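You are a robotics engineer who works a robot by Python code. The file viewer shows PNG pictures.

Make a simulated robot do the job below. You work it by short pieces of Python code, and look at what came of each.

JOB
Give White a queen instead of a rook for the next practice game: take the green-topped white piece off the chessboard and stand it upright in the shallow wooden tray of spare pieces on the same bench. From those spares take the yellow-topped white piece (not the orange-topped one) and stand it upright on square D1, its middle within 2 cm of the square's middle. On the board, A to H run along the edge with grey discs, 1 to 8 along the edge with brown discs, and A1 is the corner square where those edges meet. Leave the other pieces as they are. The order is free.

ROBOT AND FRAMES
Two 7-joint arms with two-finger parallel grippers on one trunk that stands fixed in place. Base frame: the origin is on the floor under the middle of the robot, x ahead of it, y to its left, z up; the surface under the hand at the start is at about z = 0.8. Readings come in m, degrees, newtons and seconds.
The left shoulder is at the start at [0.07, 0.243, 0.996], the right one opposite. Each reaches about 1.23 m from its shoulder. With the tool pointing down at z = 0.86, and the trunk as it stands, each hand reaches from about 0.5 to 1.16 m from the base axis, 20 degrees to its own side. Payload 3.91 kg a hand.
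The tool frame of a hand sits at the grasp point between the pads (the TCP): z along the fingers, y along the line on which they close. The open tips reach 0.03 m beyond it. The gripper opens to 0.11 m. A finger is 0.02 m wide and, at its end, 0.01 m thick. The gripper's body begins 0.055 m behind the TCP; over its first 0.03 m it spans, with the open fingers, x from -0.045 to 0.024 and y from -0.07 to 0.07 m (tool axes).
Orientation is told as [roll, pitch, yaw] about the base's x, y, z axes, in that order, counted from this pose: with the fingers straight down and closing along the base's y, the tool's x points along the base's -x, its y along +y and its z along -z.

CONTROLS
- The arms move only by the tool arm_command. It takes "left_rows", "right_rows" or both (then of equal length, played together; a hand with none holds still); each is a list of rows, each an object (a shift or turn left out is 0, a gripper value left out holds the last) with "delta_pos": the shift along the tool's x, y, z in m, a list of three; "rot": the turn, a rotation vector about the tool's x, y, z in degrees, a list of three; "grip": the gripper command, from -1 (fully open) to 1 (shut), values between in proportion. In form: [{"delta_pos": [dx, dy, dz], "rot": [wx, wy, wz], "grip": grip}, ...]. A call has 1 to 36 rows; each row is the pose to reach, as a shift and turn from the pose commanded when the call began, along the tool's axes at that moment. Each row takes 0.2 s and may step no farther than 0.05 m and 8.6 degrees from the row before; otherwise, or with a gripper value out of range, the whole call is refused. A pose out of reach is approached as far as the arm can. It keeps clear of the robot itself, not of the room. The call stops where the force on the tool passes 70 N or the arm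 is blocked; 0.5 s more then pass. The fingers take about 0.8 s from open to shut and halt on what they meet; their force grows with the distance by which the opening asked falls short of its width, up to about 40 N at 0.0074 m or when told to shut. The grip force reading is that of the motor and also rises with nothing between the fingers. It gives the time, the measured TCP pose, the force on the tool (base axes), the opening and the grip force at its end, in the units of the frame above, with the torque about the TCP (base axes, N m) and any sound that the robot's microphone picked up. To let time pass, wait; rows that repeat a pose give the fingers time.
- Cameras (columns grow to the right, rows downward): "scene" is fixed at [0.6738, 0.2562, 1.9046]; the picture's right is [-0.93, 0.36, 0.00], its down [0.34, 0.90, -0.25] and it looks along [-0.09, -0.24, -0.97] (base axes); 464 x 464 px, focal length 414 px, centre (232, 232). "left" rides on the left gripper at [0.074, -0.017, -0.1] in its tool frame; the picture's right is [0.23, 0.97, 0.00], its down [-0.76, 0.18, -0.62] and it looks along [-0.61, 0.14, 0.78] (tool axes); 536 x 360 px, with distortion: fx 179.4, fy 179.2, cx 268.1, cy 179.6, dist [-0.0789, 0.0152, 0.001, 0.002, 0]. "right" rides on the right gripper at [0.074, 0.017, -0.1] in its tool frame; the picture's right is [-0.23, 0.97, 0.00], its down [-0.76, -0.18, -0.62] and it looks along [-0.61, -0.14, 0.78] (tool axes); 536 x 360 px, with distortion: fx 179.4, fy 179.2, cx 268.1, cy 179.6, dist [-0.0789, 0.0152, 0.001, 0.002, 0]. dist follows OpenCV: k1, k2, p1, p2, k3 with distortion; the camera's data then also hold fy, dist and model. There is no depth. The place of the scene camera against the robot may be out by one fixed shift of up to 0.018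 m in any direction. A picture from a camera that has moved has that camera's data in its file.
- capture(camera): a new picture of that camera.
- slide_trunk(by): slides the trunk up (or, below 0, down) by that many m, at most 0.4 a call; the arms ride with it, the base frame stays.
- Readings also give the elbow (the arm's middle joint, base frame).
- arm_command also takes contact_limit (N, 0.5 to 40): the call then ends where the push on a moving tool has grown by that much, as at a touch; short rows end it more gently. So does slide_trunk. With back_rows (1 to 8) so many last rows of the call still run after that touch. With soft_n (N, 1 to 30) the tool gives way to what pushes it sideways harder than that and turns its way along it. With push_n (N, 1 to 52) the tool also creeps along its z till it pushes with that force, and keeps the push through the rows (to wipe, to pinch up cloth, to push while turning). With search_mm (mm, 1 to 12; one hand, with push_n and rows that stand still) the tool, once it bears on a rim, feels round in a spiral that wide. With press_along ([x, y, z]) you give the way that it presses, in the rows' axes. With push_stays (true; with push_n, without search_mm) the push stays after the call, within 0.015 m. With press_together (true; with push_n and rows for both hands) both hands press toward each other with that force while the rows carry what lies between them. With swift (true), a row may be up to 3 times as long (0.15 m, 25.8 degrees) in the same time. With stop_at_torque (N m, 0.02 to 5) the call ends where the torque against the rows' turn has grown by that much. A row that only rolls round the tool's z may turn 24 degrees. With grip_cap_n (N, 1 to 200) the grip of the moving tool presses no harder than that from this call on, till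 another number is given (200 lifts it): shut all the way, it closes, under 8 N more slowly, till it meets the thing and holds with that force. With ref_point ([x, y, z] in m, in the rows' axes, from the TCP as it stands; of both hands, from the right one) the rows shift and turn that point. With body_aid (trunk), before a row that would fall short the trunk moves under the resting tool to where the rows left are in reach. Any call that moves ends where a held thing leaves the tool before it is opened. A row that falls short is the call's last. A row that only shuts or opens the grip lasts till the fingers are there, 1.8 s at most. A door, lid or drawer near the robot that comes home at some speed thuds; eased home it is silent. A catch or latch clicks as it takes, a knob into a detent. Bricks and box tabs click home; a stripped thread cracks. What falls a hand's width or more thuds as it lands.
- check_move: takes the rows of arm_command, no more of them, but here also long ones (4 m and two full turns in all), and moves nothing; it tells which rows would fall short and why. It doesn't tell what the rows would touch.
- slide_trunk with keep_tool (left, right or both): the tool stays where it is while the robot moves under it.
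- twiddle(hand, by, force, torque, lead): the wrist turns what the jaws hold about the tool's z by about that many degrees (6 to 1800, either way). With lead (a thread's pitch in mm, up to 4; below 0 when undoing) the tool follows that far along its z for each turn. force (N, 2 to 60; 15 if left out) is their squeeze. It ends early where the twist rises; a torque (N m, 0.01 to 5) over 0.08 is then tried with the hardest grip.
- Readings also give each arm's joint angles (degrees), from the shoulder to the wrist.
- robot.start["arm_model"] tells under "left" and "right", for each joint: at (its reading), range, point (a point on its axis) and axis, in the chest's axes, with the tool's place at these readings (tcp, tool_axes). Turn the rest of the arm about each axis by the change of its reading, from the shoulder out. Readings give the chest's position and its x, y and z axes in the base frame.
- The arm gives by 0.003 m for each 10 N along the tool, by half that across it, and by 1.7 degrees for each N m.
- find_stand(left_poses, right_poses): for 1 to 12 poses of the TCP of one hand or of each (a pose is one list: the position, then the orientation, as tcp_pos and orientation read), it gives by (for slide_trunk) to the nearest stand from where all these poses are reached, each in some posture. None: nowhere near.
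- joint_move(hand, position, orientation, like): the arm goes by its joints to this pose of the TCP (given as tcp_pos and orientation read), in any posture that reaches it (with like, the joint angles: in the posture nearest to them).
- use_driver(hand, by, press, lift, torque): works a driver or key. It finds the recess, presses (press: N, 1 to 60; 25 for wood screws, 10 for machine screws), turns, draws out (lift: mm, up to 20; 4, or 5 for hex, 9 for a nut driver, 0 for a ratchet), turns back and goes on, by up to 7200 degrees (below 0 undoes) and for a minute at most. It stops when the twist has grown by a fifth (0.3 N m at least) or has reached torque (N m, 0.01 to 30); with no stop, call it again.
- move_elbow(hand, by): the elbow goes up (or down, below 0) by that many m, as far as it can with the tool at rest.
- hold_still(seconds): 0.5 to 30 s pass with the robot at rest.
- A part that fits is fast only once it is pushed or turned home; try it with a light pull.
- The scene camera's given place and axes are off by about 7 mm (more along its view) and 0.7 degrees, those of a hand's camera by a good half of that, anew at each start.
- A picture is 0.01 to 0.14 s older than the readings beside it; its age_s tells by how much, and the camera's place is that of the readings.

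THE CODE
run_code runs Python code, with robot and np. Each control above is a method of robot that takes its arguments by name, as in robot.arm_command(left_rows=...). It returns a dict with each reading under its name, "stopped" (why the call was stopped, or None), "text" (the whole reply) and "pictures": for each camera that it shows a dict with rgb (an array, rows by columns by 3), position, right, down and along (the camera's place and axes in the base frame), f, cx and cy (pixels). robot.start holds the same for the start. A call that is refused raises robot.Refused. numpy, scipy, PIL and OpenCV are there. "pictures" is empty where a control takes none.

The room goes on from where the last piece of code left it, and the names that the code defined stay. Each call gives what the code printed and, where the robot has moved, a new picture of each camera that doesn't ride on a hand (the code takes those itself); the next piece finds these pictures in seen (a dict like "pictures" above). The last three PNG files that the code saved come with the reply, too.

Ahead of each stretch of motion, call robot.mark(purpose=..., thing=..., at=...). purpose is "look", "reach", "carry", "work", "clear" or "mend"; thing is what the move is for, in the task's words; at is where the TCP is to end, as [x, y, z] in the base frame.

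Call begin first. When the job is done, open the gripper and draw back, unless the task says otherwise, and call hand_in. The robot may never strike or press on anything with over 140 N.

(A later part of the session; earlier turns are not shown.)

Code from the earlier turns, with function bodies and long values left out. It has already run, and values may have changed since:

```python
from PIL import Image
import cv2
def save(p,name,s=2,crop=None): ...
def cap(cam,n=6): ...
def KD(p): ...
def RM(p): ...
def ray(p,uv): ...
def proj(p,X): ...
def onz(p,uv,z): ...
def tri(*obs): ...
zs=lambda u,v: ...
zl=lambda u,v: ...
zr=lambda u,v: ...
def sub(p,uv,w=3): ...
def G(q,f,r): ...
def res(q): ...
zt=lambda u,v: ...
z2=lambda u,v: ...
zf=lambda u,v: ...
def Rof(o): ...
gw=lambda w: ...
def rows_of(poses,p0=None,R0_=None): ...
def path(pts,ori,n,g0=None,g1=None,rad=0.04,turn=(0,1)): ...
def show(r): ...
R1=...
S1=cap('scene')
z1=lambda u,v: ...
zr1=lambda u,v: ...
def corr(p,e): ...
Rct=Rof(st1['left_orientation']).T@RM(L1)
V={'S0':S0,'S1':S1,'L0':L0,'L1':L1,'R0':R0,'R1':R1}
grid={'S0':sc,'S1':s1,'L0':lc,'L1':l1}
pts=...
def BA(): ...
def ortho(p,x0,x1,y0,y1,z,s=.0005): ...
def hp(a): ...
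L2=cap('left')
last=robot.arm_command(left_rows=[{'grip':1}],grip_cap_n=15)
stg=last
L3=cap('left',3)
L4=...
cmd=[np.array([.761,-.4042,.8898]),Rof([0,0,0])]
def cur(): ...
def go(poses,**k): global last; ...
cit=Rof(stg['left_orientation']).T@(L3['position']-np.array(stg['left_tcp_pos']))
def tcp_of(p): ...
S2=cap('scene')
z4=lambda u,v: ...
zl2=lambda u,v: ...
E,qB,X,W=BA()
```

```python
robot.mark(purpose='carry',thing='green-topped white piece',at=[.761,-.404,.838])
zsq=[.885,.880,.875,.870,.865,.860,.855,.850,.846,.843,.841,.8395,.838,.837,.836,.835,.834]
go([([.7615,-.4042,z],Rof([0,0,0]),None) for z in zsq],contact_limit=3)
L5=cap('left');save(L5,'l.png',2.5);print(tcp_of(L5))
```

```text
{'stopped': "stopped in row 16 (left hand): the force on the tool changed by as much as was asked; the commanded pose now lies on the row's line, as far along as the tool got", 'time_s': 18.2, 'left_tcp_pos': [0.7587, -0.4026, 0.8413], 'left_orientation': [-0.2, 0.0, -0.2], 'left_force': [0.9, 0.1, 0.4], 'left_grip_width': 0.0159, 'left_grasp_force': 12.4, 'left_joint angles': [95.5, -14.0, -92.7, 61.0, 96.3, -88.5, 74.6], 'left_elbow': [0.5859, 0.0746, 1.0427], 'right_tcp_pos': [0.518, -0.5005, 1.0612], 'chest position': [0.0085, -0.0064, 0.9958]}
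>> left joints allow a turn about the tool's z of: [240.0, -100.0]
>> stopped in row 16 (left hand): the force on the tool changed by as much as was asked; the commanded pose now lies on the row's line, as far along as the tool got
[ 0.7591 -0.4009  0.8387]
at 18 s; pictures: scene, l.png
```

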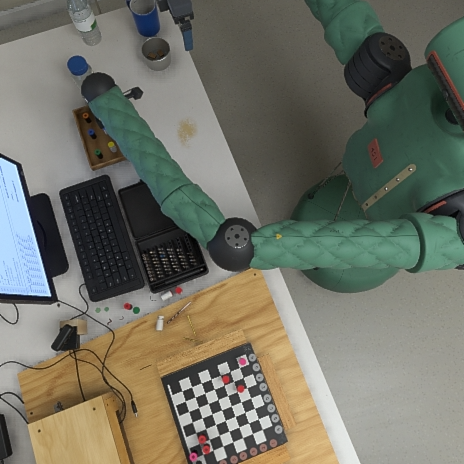

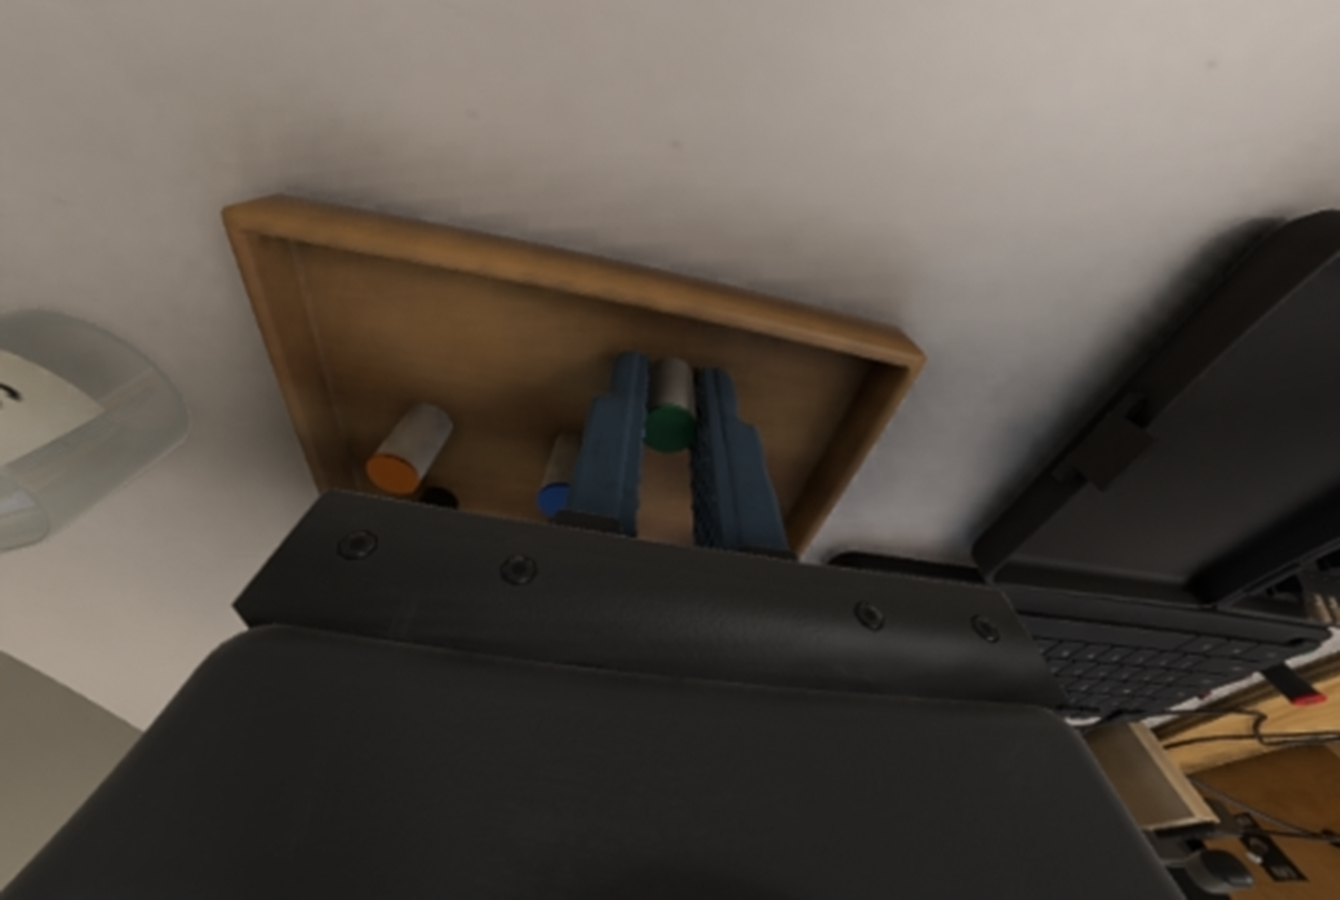

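```python
cmd[0]=np.array([.759,-.402,.840]);p=cmd[0].copy()
robot.mark(purpose='clear',thing='green-topped white piece',at=p.tolist())
go([(p,cmd[1],gw(.036))])
if last['left_grip_width']>.03:
    hpos=[.7984,-.3732,.89]
    robot.mark(purpose='reach',thing='yellow-topped white piece',at=hpos)
    go(path([[p[0],p[1],.895],hpos],[0,0,0],9,rad=.022))
    L6=cap('left');save(L6,'l.png',6,(130,80,355,230));print(tcp_of(L6))
```

```text
{'stopped': None, 'time_s': 18.9, 'left_tcp_pos': [0.7584, -0.4026, 0.8416], 'left_orientation': [-0.2, 0.0, -0.2], 'left_force': [-1.0, 0.2, 0.6], 'left_grip_width': 0.0358, 'left_grasp_force': 0.0, 'left_joint angles': [95.5, -14.0, -92.6, 60.9, 96.3, -88.6, 74.6], 'left_elbow': [0.5859, 0.0746, 1.0427], 'right_tcp_pos': [0.518, -0.5003, 1.0613], 'chest position': [0.0085, -0.0064, 0.9959]}
>> left joints allow a turn about the tool's z of: [240.0, -100.0]
{'stopped': None, 'time_s': 21.0, 'left_tcp_pos': [0.7978, -0.375, 0.8906], 'left_orientation': [0.0, 0.1, -0.2], 'left_force': [0.3, -0.2, -0.6], 'left_grip_width': 0.0358, 'left_grasp_force': 0.1, 'left_joint angles': [97.9, -12.5, -90.7, 57.5, 97.6, -91.6, 69.9], 'left_elbow': [0.5863, 0.0883, 1.0653], 'right_tcp_pos': [0.518, -0.5003, 1.0613], 'chest position': [0.0087, -0.0062, 0.9959]}
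>> left joints allow a turn about the tool's z of: [240.0, -100.0]
[ 0.7982 -0.3756  0.8903]
at 21 s; pictures: scene, l.png
```

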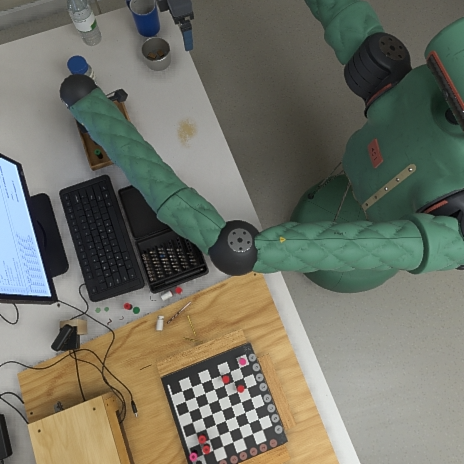

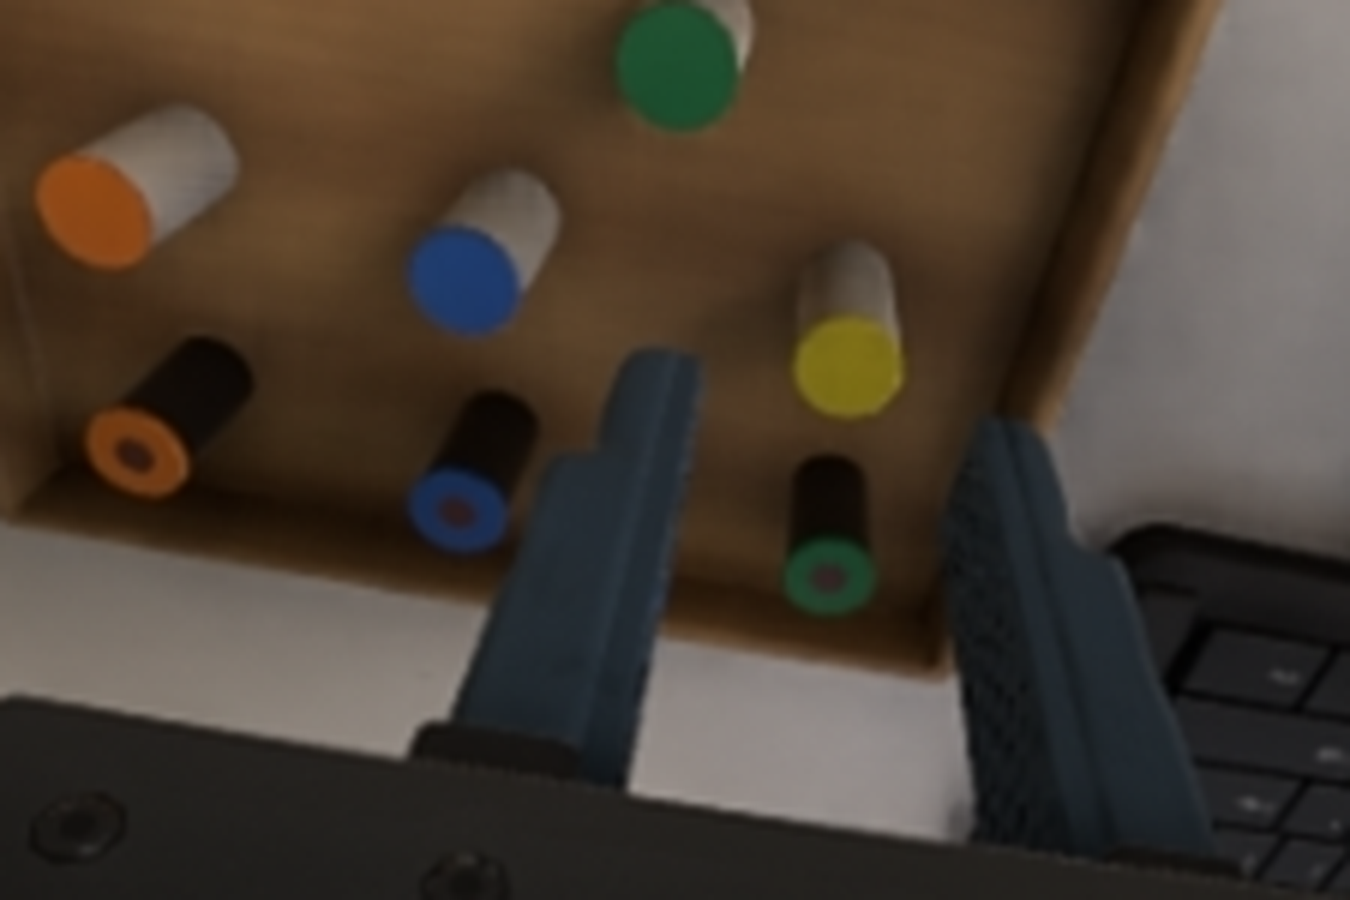

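```python
z6=lambda u,v:(130+u/6,80+v/6)
V['L6']=L6
for k,uv in {'yel':(849,367),'bluW':(464,281),'orW':(94,212),'orB':(137,452),'grnB':(829,577)}.items(): pts[k]['L6']=z6(*uv)
E,qB,X,W=BA()
y=onz(W['L6'],z6(849,367),X['yel'][2]);t=tcp_of(L6);d=y-t;print('yellow',y,'rel',d,'base',onz(W['L6'],z6(850,283),.8035))
if np.linalg.norm(d[:2])<.006:
    gp=cmd[0]+[d[0],d[1],.8415-t[2]]
    robot.mark(purpose='reach',thing='yellow-topped white piece',at=gp.tolist())
    go(path([gp],[0,0,0],6))
    L7=cap('left');save(L7,'l.png',7,(190,90,350,230));print(tcp_of(L7))
```

```text
rms 0.5949580122243192 {'S': array([ 0.0057,  0.0004, -0.0037,  0.0038, -0.0013,  0.003 ]), 'L': array([ 0.0007, -0.0014,  0.0009, -0.0013, -0.0034,  0.0037]), 'R': array([ 0.    ,  0.001 ,  0.0092, -0.0008,  0.0001, -0.0016])} board [ 0.6494  0.5015  0.8204 -0.0001  0.0254] [0.0011 0.0012 0.0017 0.0016 0.0001] [[-0.0002  0.0011 -0.0003]
 [-0.0002 -0.0001  0.0007]
 [ 0.0002 -0.0001 -0.0002]
 [-0.0001  0.0001  0.0001]
 [ 0.0001 -0.0002  0.0003]
 [ 0.0005 -0.0004  0.0001]
 [-0.0001  0.0001 -0.0009]]
green [0.7024 0.2909 0.8496] [0.001  0.0009 0.0018]
pink [0.6624 0.3105 0.8552] [0.001  0.0011 0.0022]
red1 [0.7163 0.3344 0.8485] [0.0012 0.0011 0.0078]
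red2 [0.6902 0.3675 0.8492] [0.0011 0.0011 0.002 ]
yel [ 0.7978 -0.3725  0.8358] [0.0012 0.0008 0.0021]
bluW [ 0.7976 -0.4328  0.8326] [0.0013 0.0009 0.0024]
orW [ 0.7975 -0.4886  0.8325] [0.0013 0.0011 0.0021]
c_nr [ 0.7279 -0.5314  0.8156] [0.0012 0.0013 0.0024]
redB [0.8921 0.0772 0.8254] [0.0012 0.001  0.0018]
gdisc [0.8777 0.0914 0.7978] [0.0011 0.001  0.0017]
redW [0.7538 0.0861 0.826 ] [0.001  0.0009 0.0017]
g1 [0.9511 0.0609 0.7979] [0.0013 0.001  0.0018]
g2 [0.9724 0.0554 0.7976] [0.0014 0.001  0.0018]
orB [ 0.8402 -0.4888  0.8329] [0.0017 0.0012 0.0023]
c_nl [ 0.7265 -0.331   0.8169] [0.0012 0.0014 0.0029]
grnB [ 0.8406 -0.3659  0.8334] [0.0014 0.0008 0.0022]
orWbase [ 0.7972 -0.4878  0.8046] [0.0016 0.0011 0.0026]
yellow [ 0.7977 -0.3724  0.8358] rel [-0.0005  0.0032 -0.0545] base [ 0.7971 -0.3718  0.8035]
{'stopped': None, 'time_s': 22.7, 'left_tcp_pos': [0.7978, -0.3723, 0.8435], 'left_orientation': [0.1, 0.0, -0.2], 'left_force': [0.5, 0.6, 0.0], 'left_grip_width': 0.0358, 'left_grasp_force': 0.1, 'left_joint angles': [95.5, -12.0, -92.8, 58.8, 96.4, -88.8, 70.4], 'left_elbow': [0.589, 0.0939, 1.0452], 'right_tcp_pos': [0.5179, -0.501, 1.0608], 'chest position': [0.0086, -0.0062, 0.9955]}
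>> left joints allow a turn about the tool's z of: [240.0, -100.0]
[ 0.7983 -0.3709  0.8421]
at 23 s; pictures: scene, l.png
```

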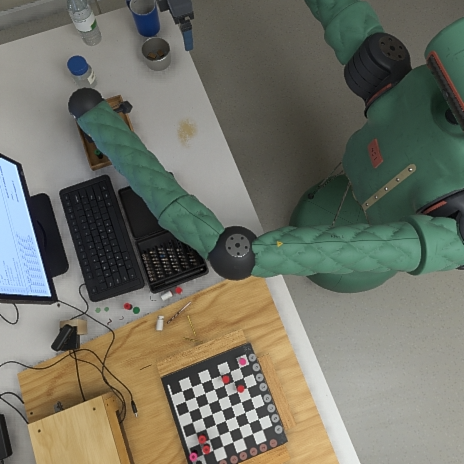

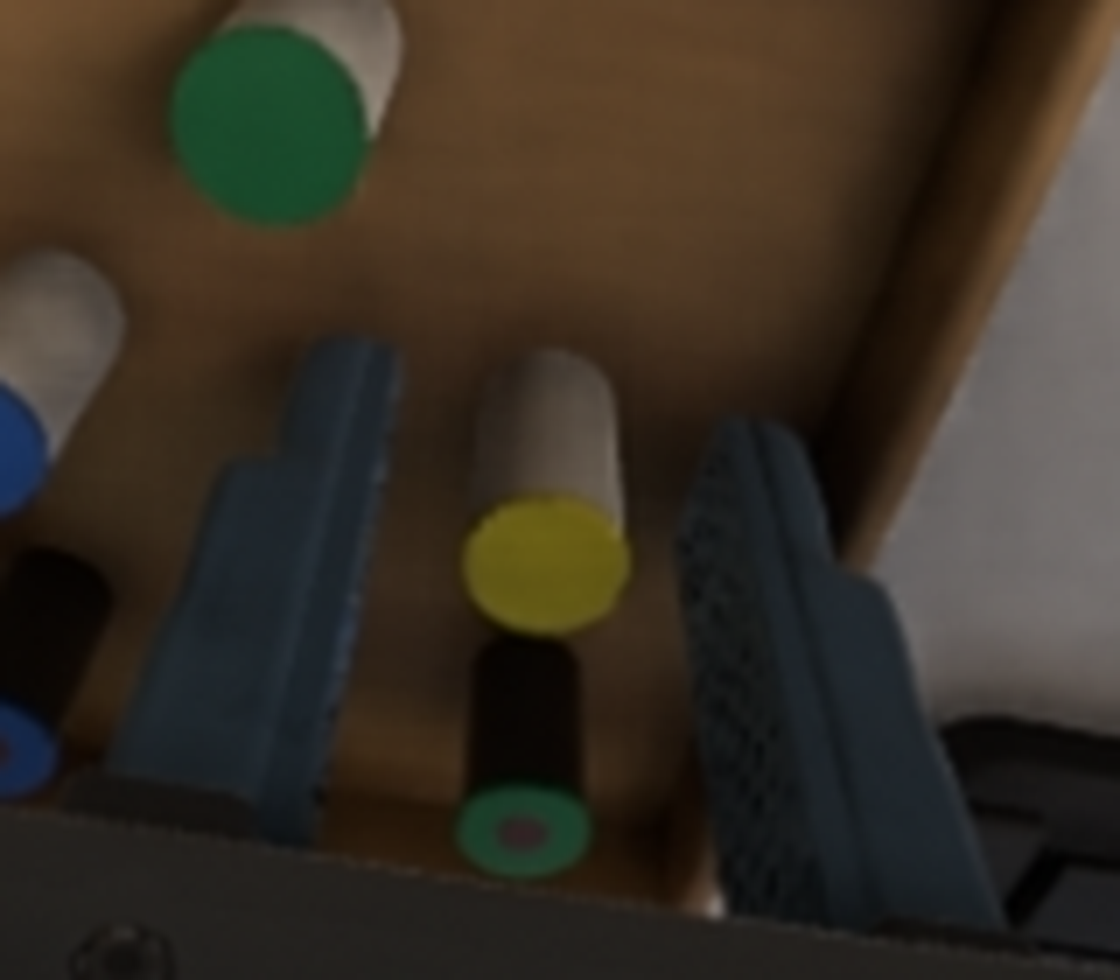

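```python
last=robot.arm_command(left_rows=[{'grip':1}],grip_cap_n=15);show(last);sty=last
L8=cap('left',3);save(L8,'l0.png',5,(190,90,350,230))
D1=G(qB,3.5,.5);print(D1)
if .012<last['left_grip_width']<.02:
    p=cur()[0];tp=[D1[0],D1[1],.90]
    ps=path([[p[0],p[1],.96],[tp[0],tp[1],.96],tp],[0,0,0],30,rad=.05)
    c=robot.check_move(left_rows=rows_of(ps))['text'];print(c)
    if c.startswith('every'):
        robot.mark(purpose='carry',thing='yellow-topped white piece',at=[float(a) for a in tp])
        go(ps);L9=cap('left');save(L9,'l.png',6,(170,60,380,220));print(tcp_of(L9))
```

```text
{'stopped': None, 'time_s': 25.0, 'left_tcp_pos': [0.7982, -0.3718, 0.8432], 'left_orientation': [-0.2, 0.0, -0.2], 'left_force': [0.4, -0.2, 2.8], 'left_grip_width': 0.0159, 'left_grasp_force': 12.5, 'left_joint angles': [95.3, -11.8, -92.6, 59.0, 96.0, -88.7, 70.4], 'left_elbow': [0.5919, 0.0953, 1.046], 'right_tcp_pos': [0.5182, -0.5009, 1.0607], 'chest position': [0.0085, -0.006, 0.9956]}
>> left joints allow a turn about the tool's z of: [240.0, -100.0]
[0.6621 0.4126 0.8204]
every row is in reach
{'stopped': None, 'time_s': 32.7, 'left_tcp_pos': [0.6651, 0.411, 0.8983], 'left_orientation': [-0.2, -0.1, -0.1], 'left_force': [0.7, 0.5, 0.6], 'left_grip_width': 0.0159, 'left_grasp_force': 12.4, 'left_joint angles': [98.2, 70.4, -88.4, 115.5, 96.3, -96.8, 45.4], 'left_elbow': [0.2856, 0.7415, 1.0265], 'right_tcp_pos': [0.5185, -0.4998, 1.0609], 'chest position': [0.006, 0.0002, 0.9945]}
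>> left joints allow a turn about the tool's z of: [210.0, -120.0]
[0.6647 0.4118 0.8971]
at 33 s; pictures: scene, l0.png, l.png
```

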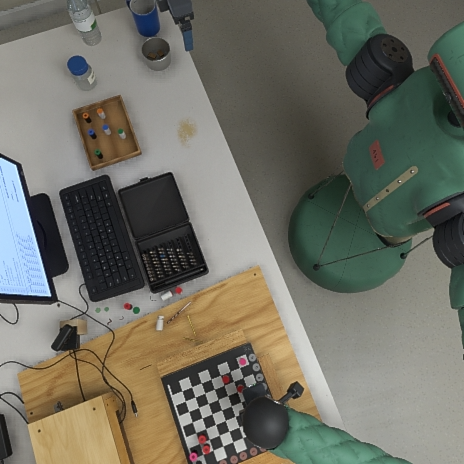

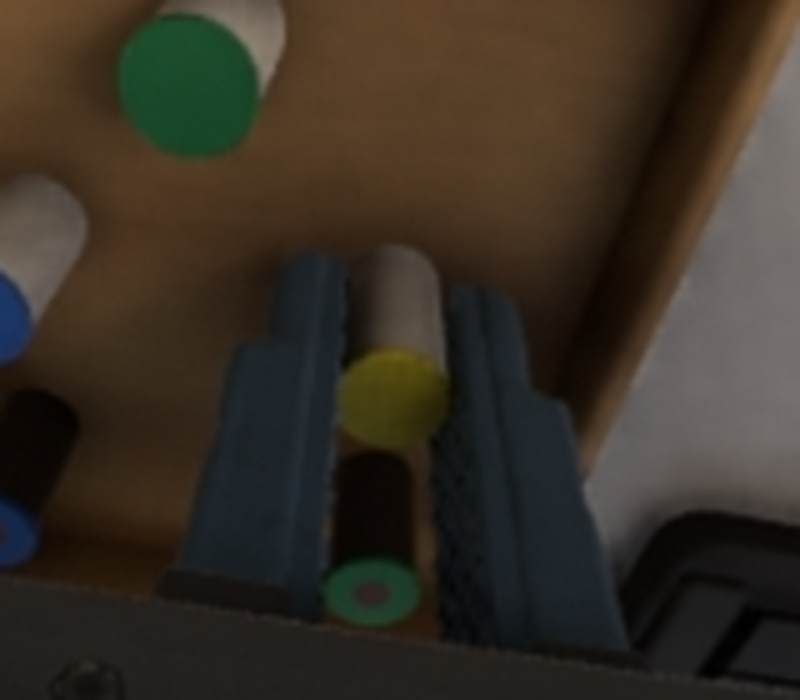

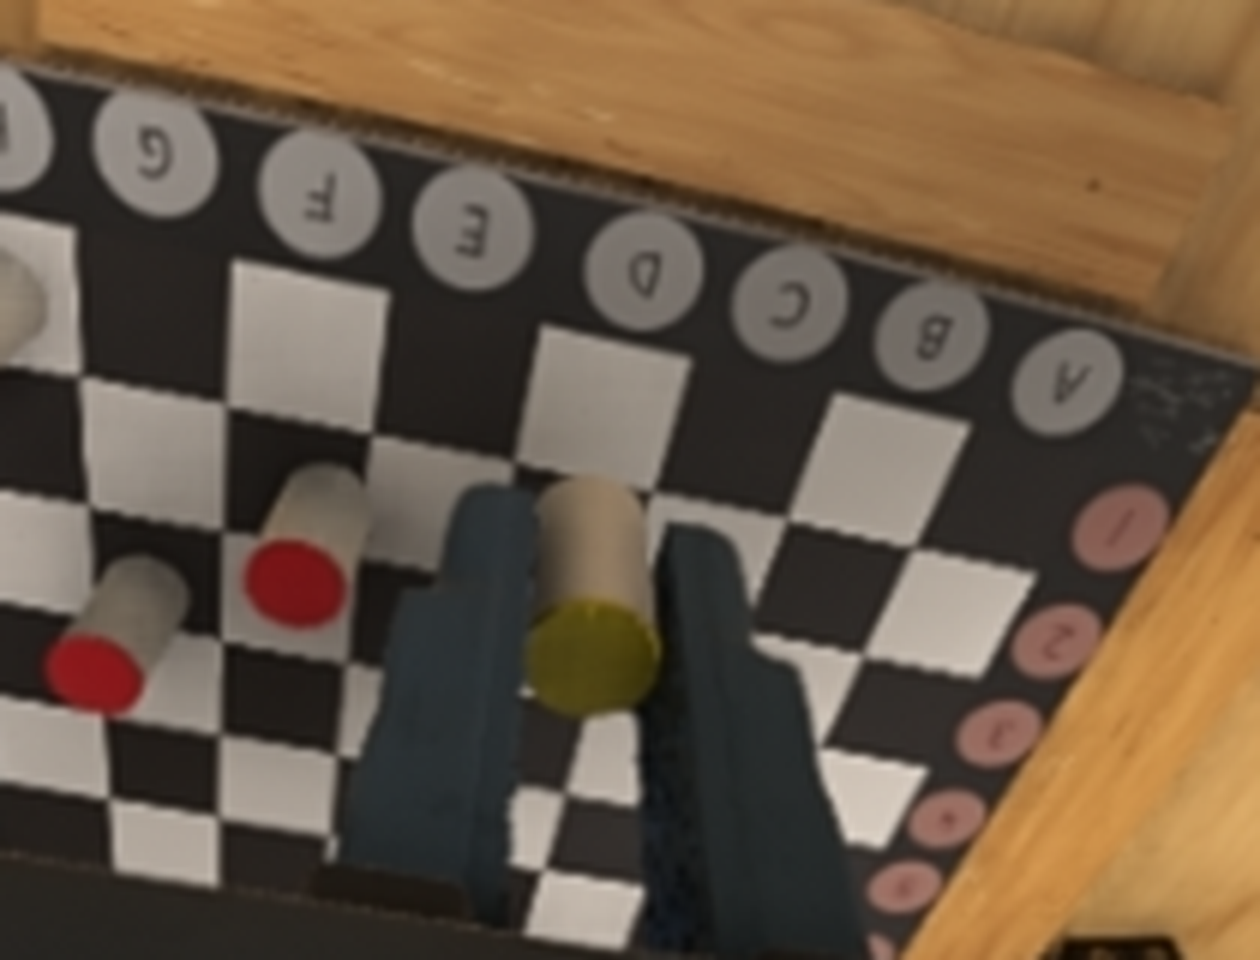

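```python
z9=lambda u,v:(170+u/6,60+v/6);c9=corr(L9,E['L']);t=tcp_of(L9)
dc=np.mean([onz(c9,z9(*a),qB[2]) for a in [(540,325),(692,358),(652,494),(514,464)]],0)
yc=onz(c9,z9(592,658),t[2]-.0065);d=dc-yc;print(dc,yc,d)
assert np.linalg.norm(d[:2])<.006
p=cmd[0].copy();zc=p[2]-(t[2]-(qB[2]+.038))
robot.mark(purpose='carry',thing='yellow-topped white piece',at=[float(D1[0]),float(D1[1]),.858])
zsq=list(np.linspace(p[2],zc+.006,8)[1:])+[zc+a for a in (.004,.002,.001,0,-.001,-.002,-.003,-.004,-.005,-.006)]
go([([p[0]+d[0]*min(1,(i+1)/5),p[1]+d[1]*min(1,(i+1)/5),z],Rof([0,0,0]),None) for i,z in enumerate(zsq)],contact_limit=3)
L10=cap('left');save(L10,'l.png',6,(170,60,380,220));print(tcp_of(L10),np.array(zsq))
```

```text
[0.6622 0.4127 0.8204] [0.6642 0.412  0.8906] [-0.002   0.0008 -0.0702]
{'stopped': "stopped in row 13 (left hand): the force on the tool changed by as much as was asked; the commanded pose now lies on the row's line, as far along as the tool got", 'time_s': 35.9, 'left_tcp_pos': [0.6613, 0.4126, 0.8606], 'left_orientation': [0.0, 0.1, -0.2], 'left_force': [-0.3, 0.8, 1.2], 'left_grip_width': 0.0159, 'left_grasp_force': 12.0, 'left_joint angles': [95.1, 71.0, -89.2, 116.4, 93.6, -93.9, 45.3], 'left_elbow': [0.2821, 0.738, 1.0158], 'right_tcp_pos': [0.5184, -0.4998, 1.061], 'chest position': [0.0058, 0.0002, 0.9945]}
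>> left joints allow a turn about the tool's z of: [210.0, -120.0]
>> stopped in row 13 (left hand): the force on the tool changed by as much as was asked; the commanded pose now lies on the row's line, as far along as the tool got
[0.6625 0.4128 0.8592] [0.8953 0.8907 0.886  0.8813 0.8766 0.872  0.8673 0.8653 0.8633 0.8623
 0.8613 0.8603 0.8593 0.8583 0.8573 0.8563 0.8553]
at 36 s; pictures: scene, l.png
```

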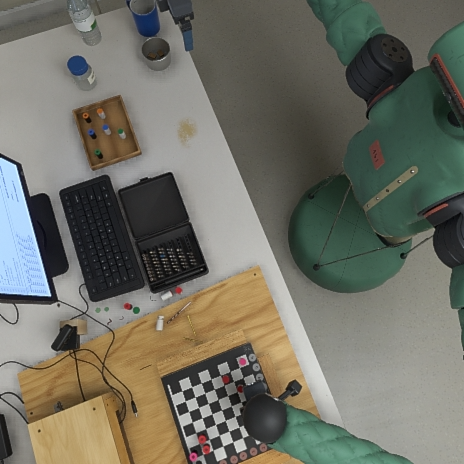

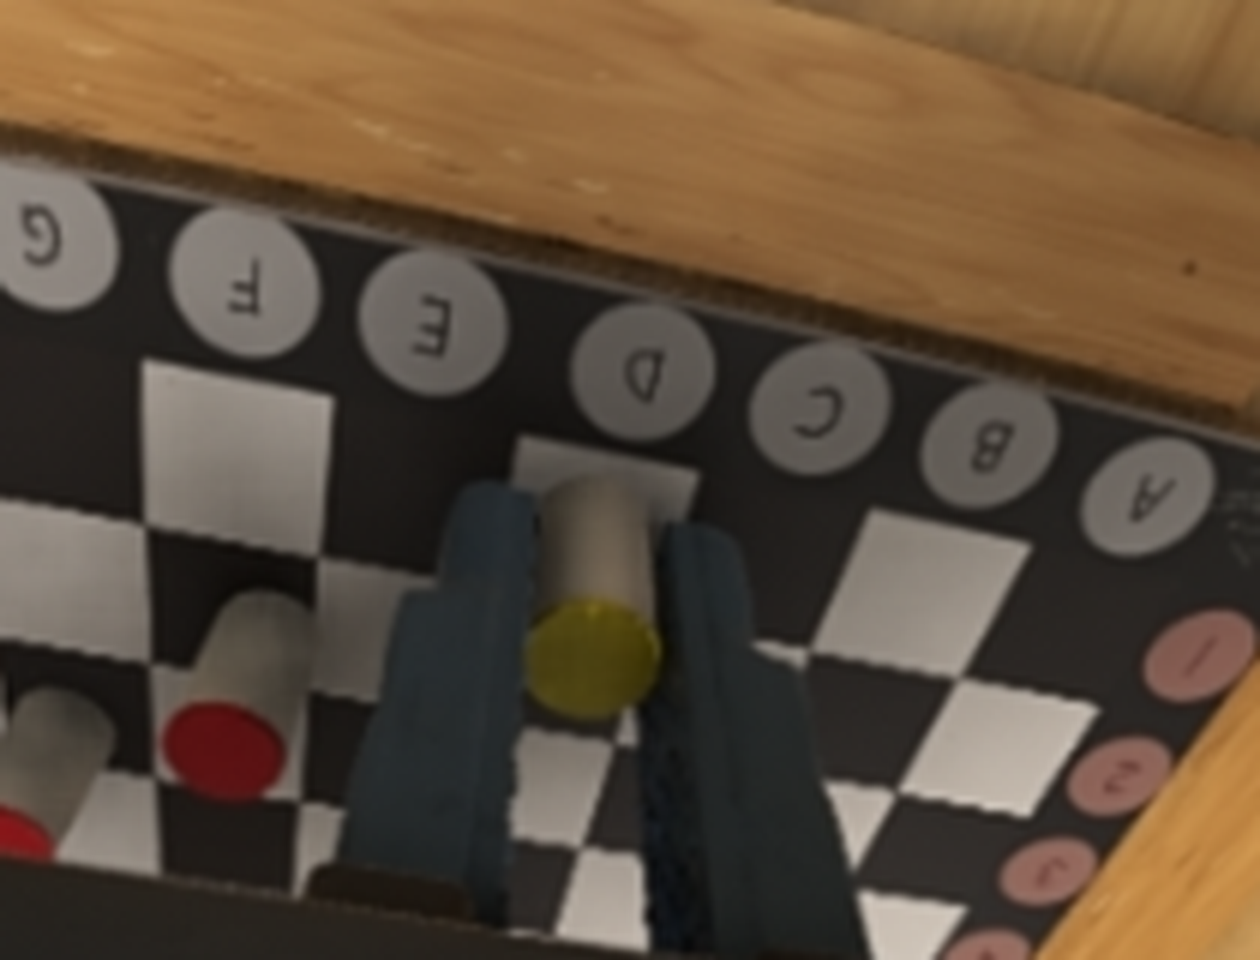

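```python
p=cmd[0].copy();ep=[float(p[0]),float(p[1]),1.01]
robot.mark(purpose='clear',thing='yellow-topped white piece',at=ep)
go([(p,cmd[1],gw(.036))])
if last['left_grip_width']>.03:
    ps=[(a,R,gw(.036)+(-1-gw(.036))*np.clip((a[2]-.91)/.09,0,1)) for a,R,_ in path([ep],[0,0,0],9)]
    go([(a,R,max(-1,g)) for a,R,g in ps])
    L11=cap('left');S3=cap('scene');R3=cap('right')
    save(L11,'l.png',7,(210,50,370,180))
    im=Image.new('RGB',(1260,1000))
    for i,s in enumerate((S1,S3)): im.paste(Image.fromarray(s['rgb']).crop((65,85,155,180)).resize((630,665),Image.LANCZOS),(630*i,0))
    for i,s in enumerate((R1,R3)): im.paste(Image.fromarray(s['rgb']).crop((265,160,370,215)).resize((630,330),Image.LANCZOS),(630*i,668))
    im.save('t.png')
    im=Image.new('RGB',(1200,800))
    for i,s in enumerate((S2,S3)): im.paste(Image.fromarray(s['rgb']).crop((150,264,300,464)).resize((600,800),Image.LANCZOS),(600*i,0))
    im.save('b.png')
    c=corr(L11,E['L']);h=cv2.cvtColor(L11['rgb'],cv2.COLOR_RGB2HSV);uv=proj(c,D1+[0,0,.031])[0]
    yy,xx=np.nonzero((h[...,0]>23)&(h[...,0]<35)&(h[...,1]>130));k=np.hypot(xx-uv[0],yy-uv[1])<15
    print('yellow top minus D1 middle',onz(c,(xx[k].mean()+.5,yy[k].mean()+.5),qB[2]+.031)-D1)
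```

```text
{'stopped': None, 'time_s': 36.4, 'left_tcp_pos': [0.6614, 0.4126, 0.8603], 'left_orientation': [0.1, 0.1, -0.2], 'left_force': [-0.5, -0.2, -0.8], 'left_grip_width': 0.0361, 'left_grasp_force': 0.0, 'left_joint angles': [95.1, 71.0, -89.2, 116.4, 93.6, -94.0, 45.4], 'left_elbow': [0.2821, 0.738, 1.0158], 'right_tcp_pos': [0.5184, -0.4998, 1.061], 'chest position': [0.0059, 0.0003, 0.9945]}
>> left joints allow a turn about the tool's z of: [210.0, -120.0]
{'stopped': None, 'time_s': 38.8, 'left_tcp_pos': [0.6618, 0.4121, 1.0091], 'left_orientation': [0.1, 0.1, -0.2], 'left_force': [-0.5, 0.2, 0.3], 'left_grip_width': 0.1099, 'left_grasp_force': 0.1, 'left_joint angles': [104.1, 68.3, -83.2, 112.2, 102.4, -106.0, 45.8], 'left_elbow': [0.2996, 0.7304, 1.0551], 'right_tcp_pos': [0.5184, -0.4998, 1.061], 'chest position': [0.006, 0.0002, 0.994]}
>> left joints allow a turn about the tool's z of: [220.0, -120.0]
yellow top minus D1 middle [-0.0006  0.0001  0.031 ]
at 39 s; pictures: scene, l.png, t.png, b.png
```

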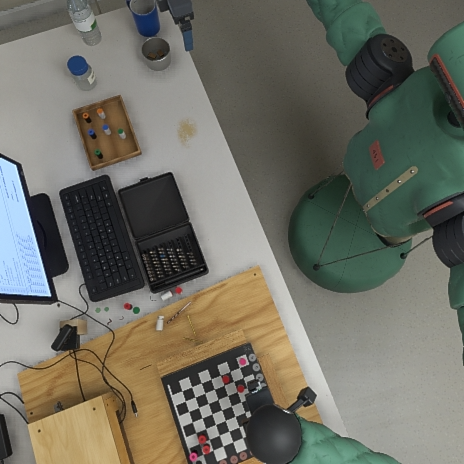

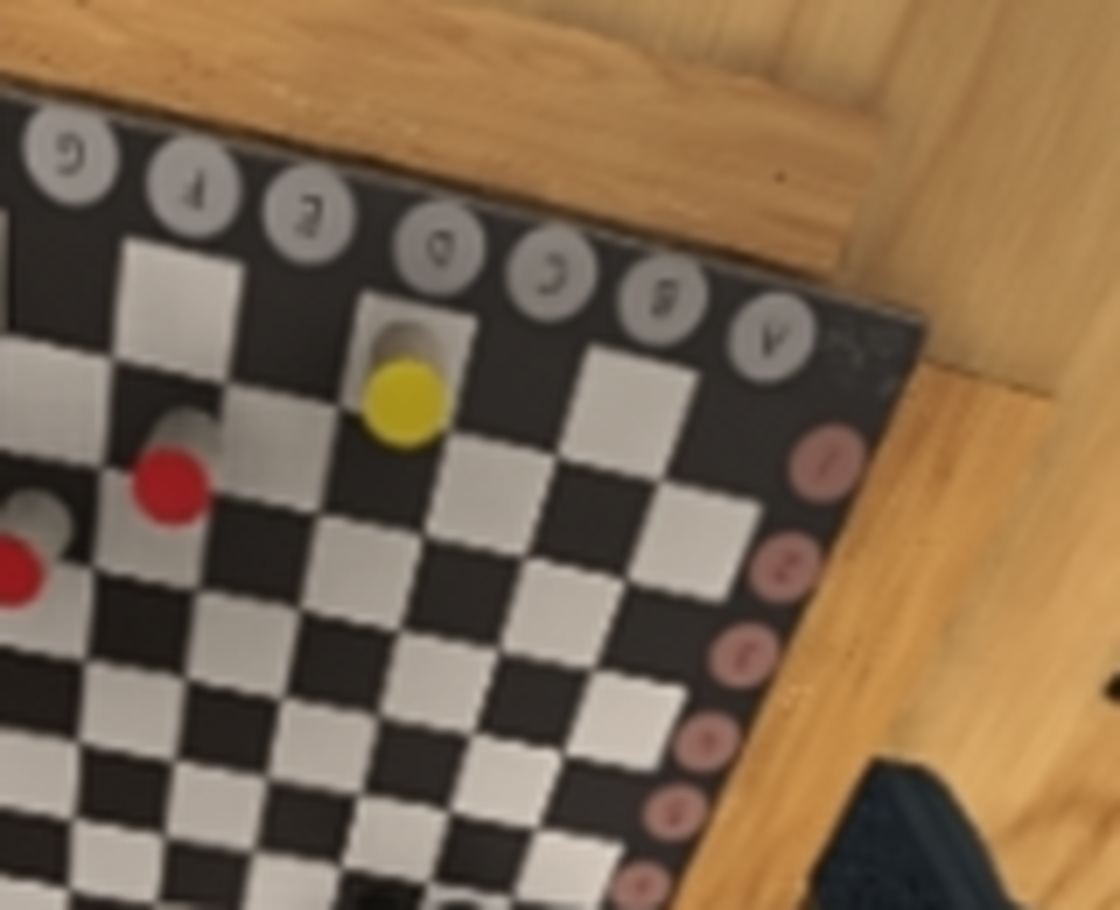

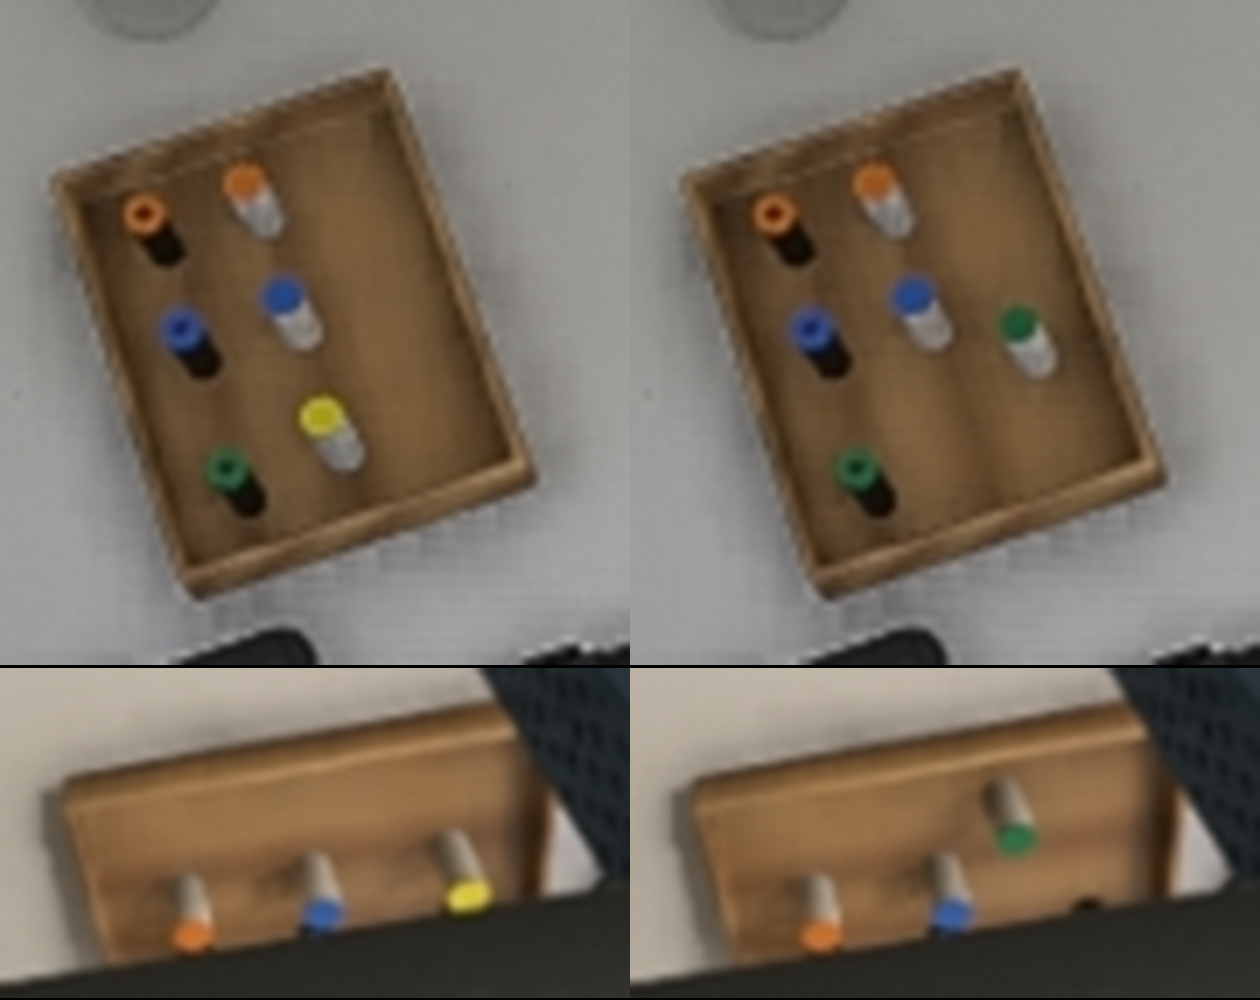

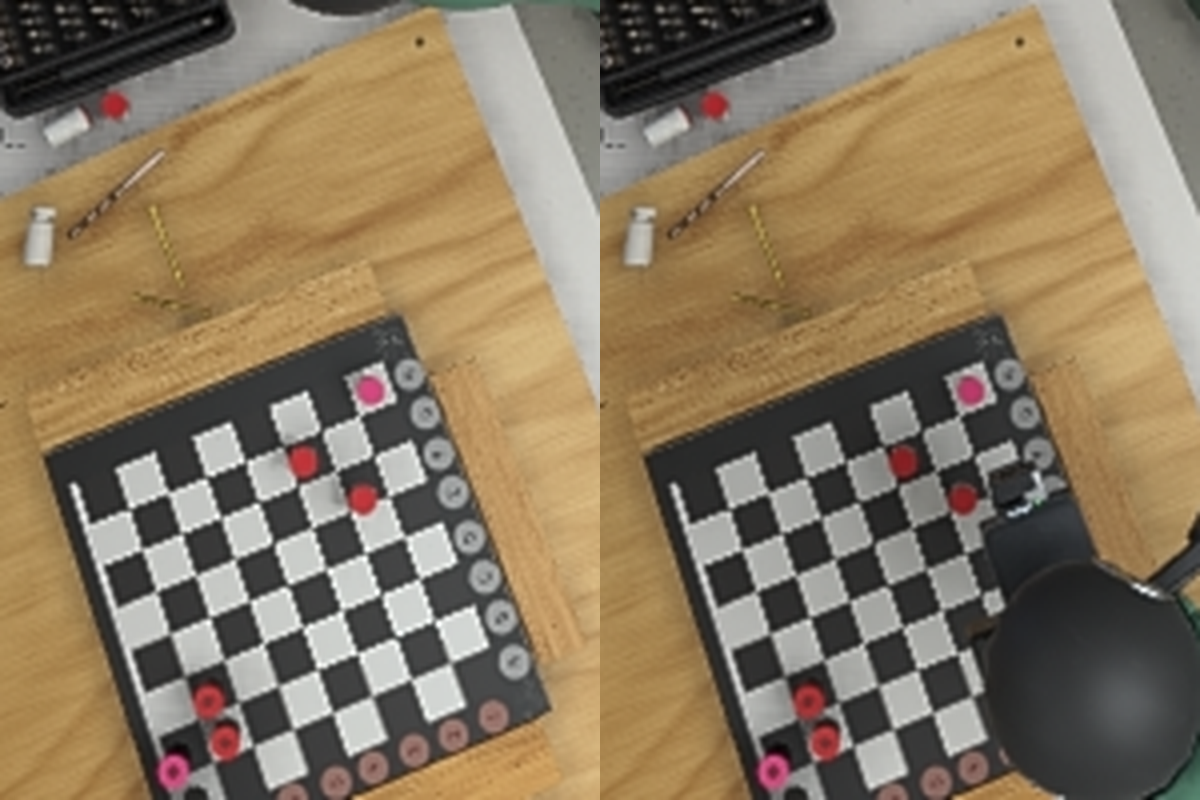

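Request:
hand_in()

```text
Handed in.
```

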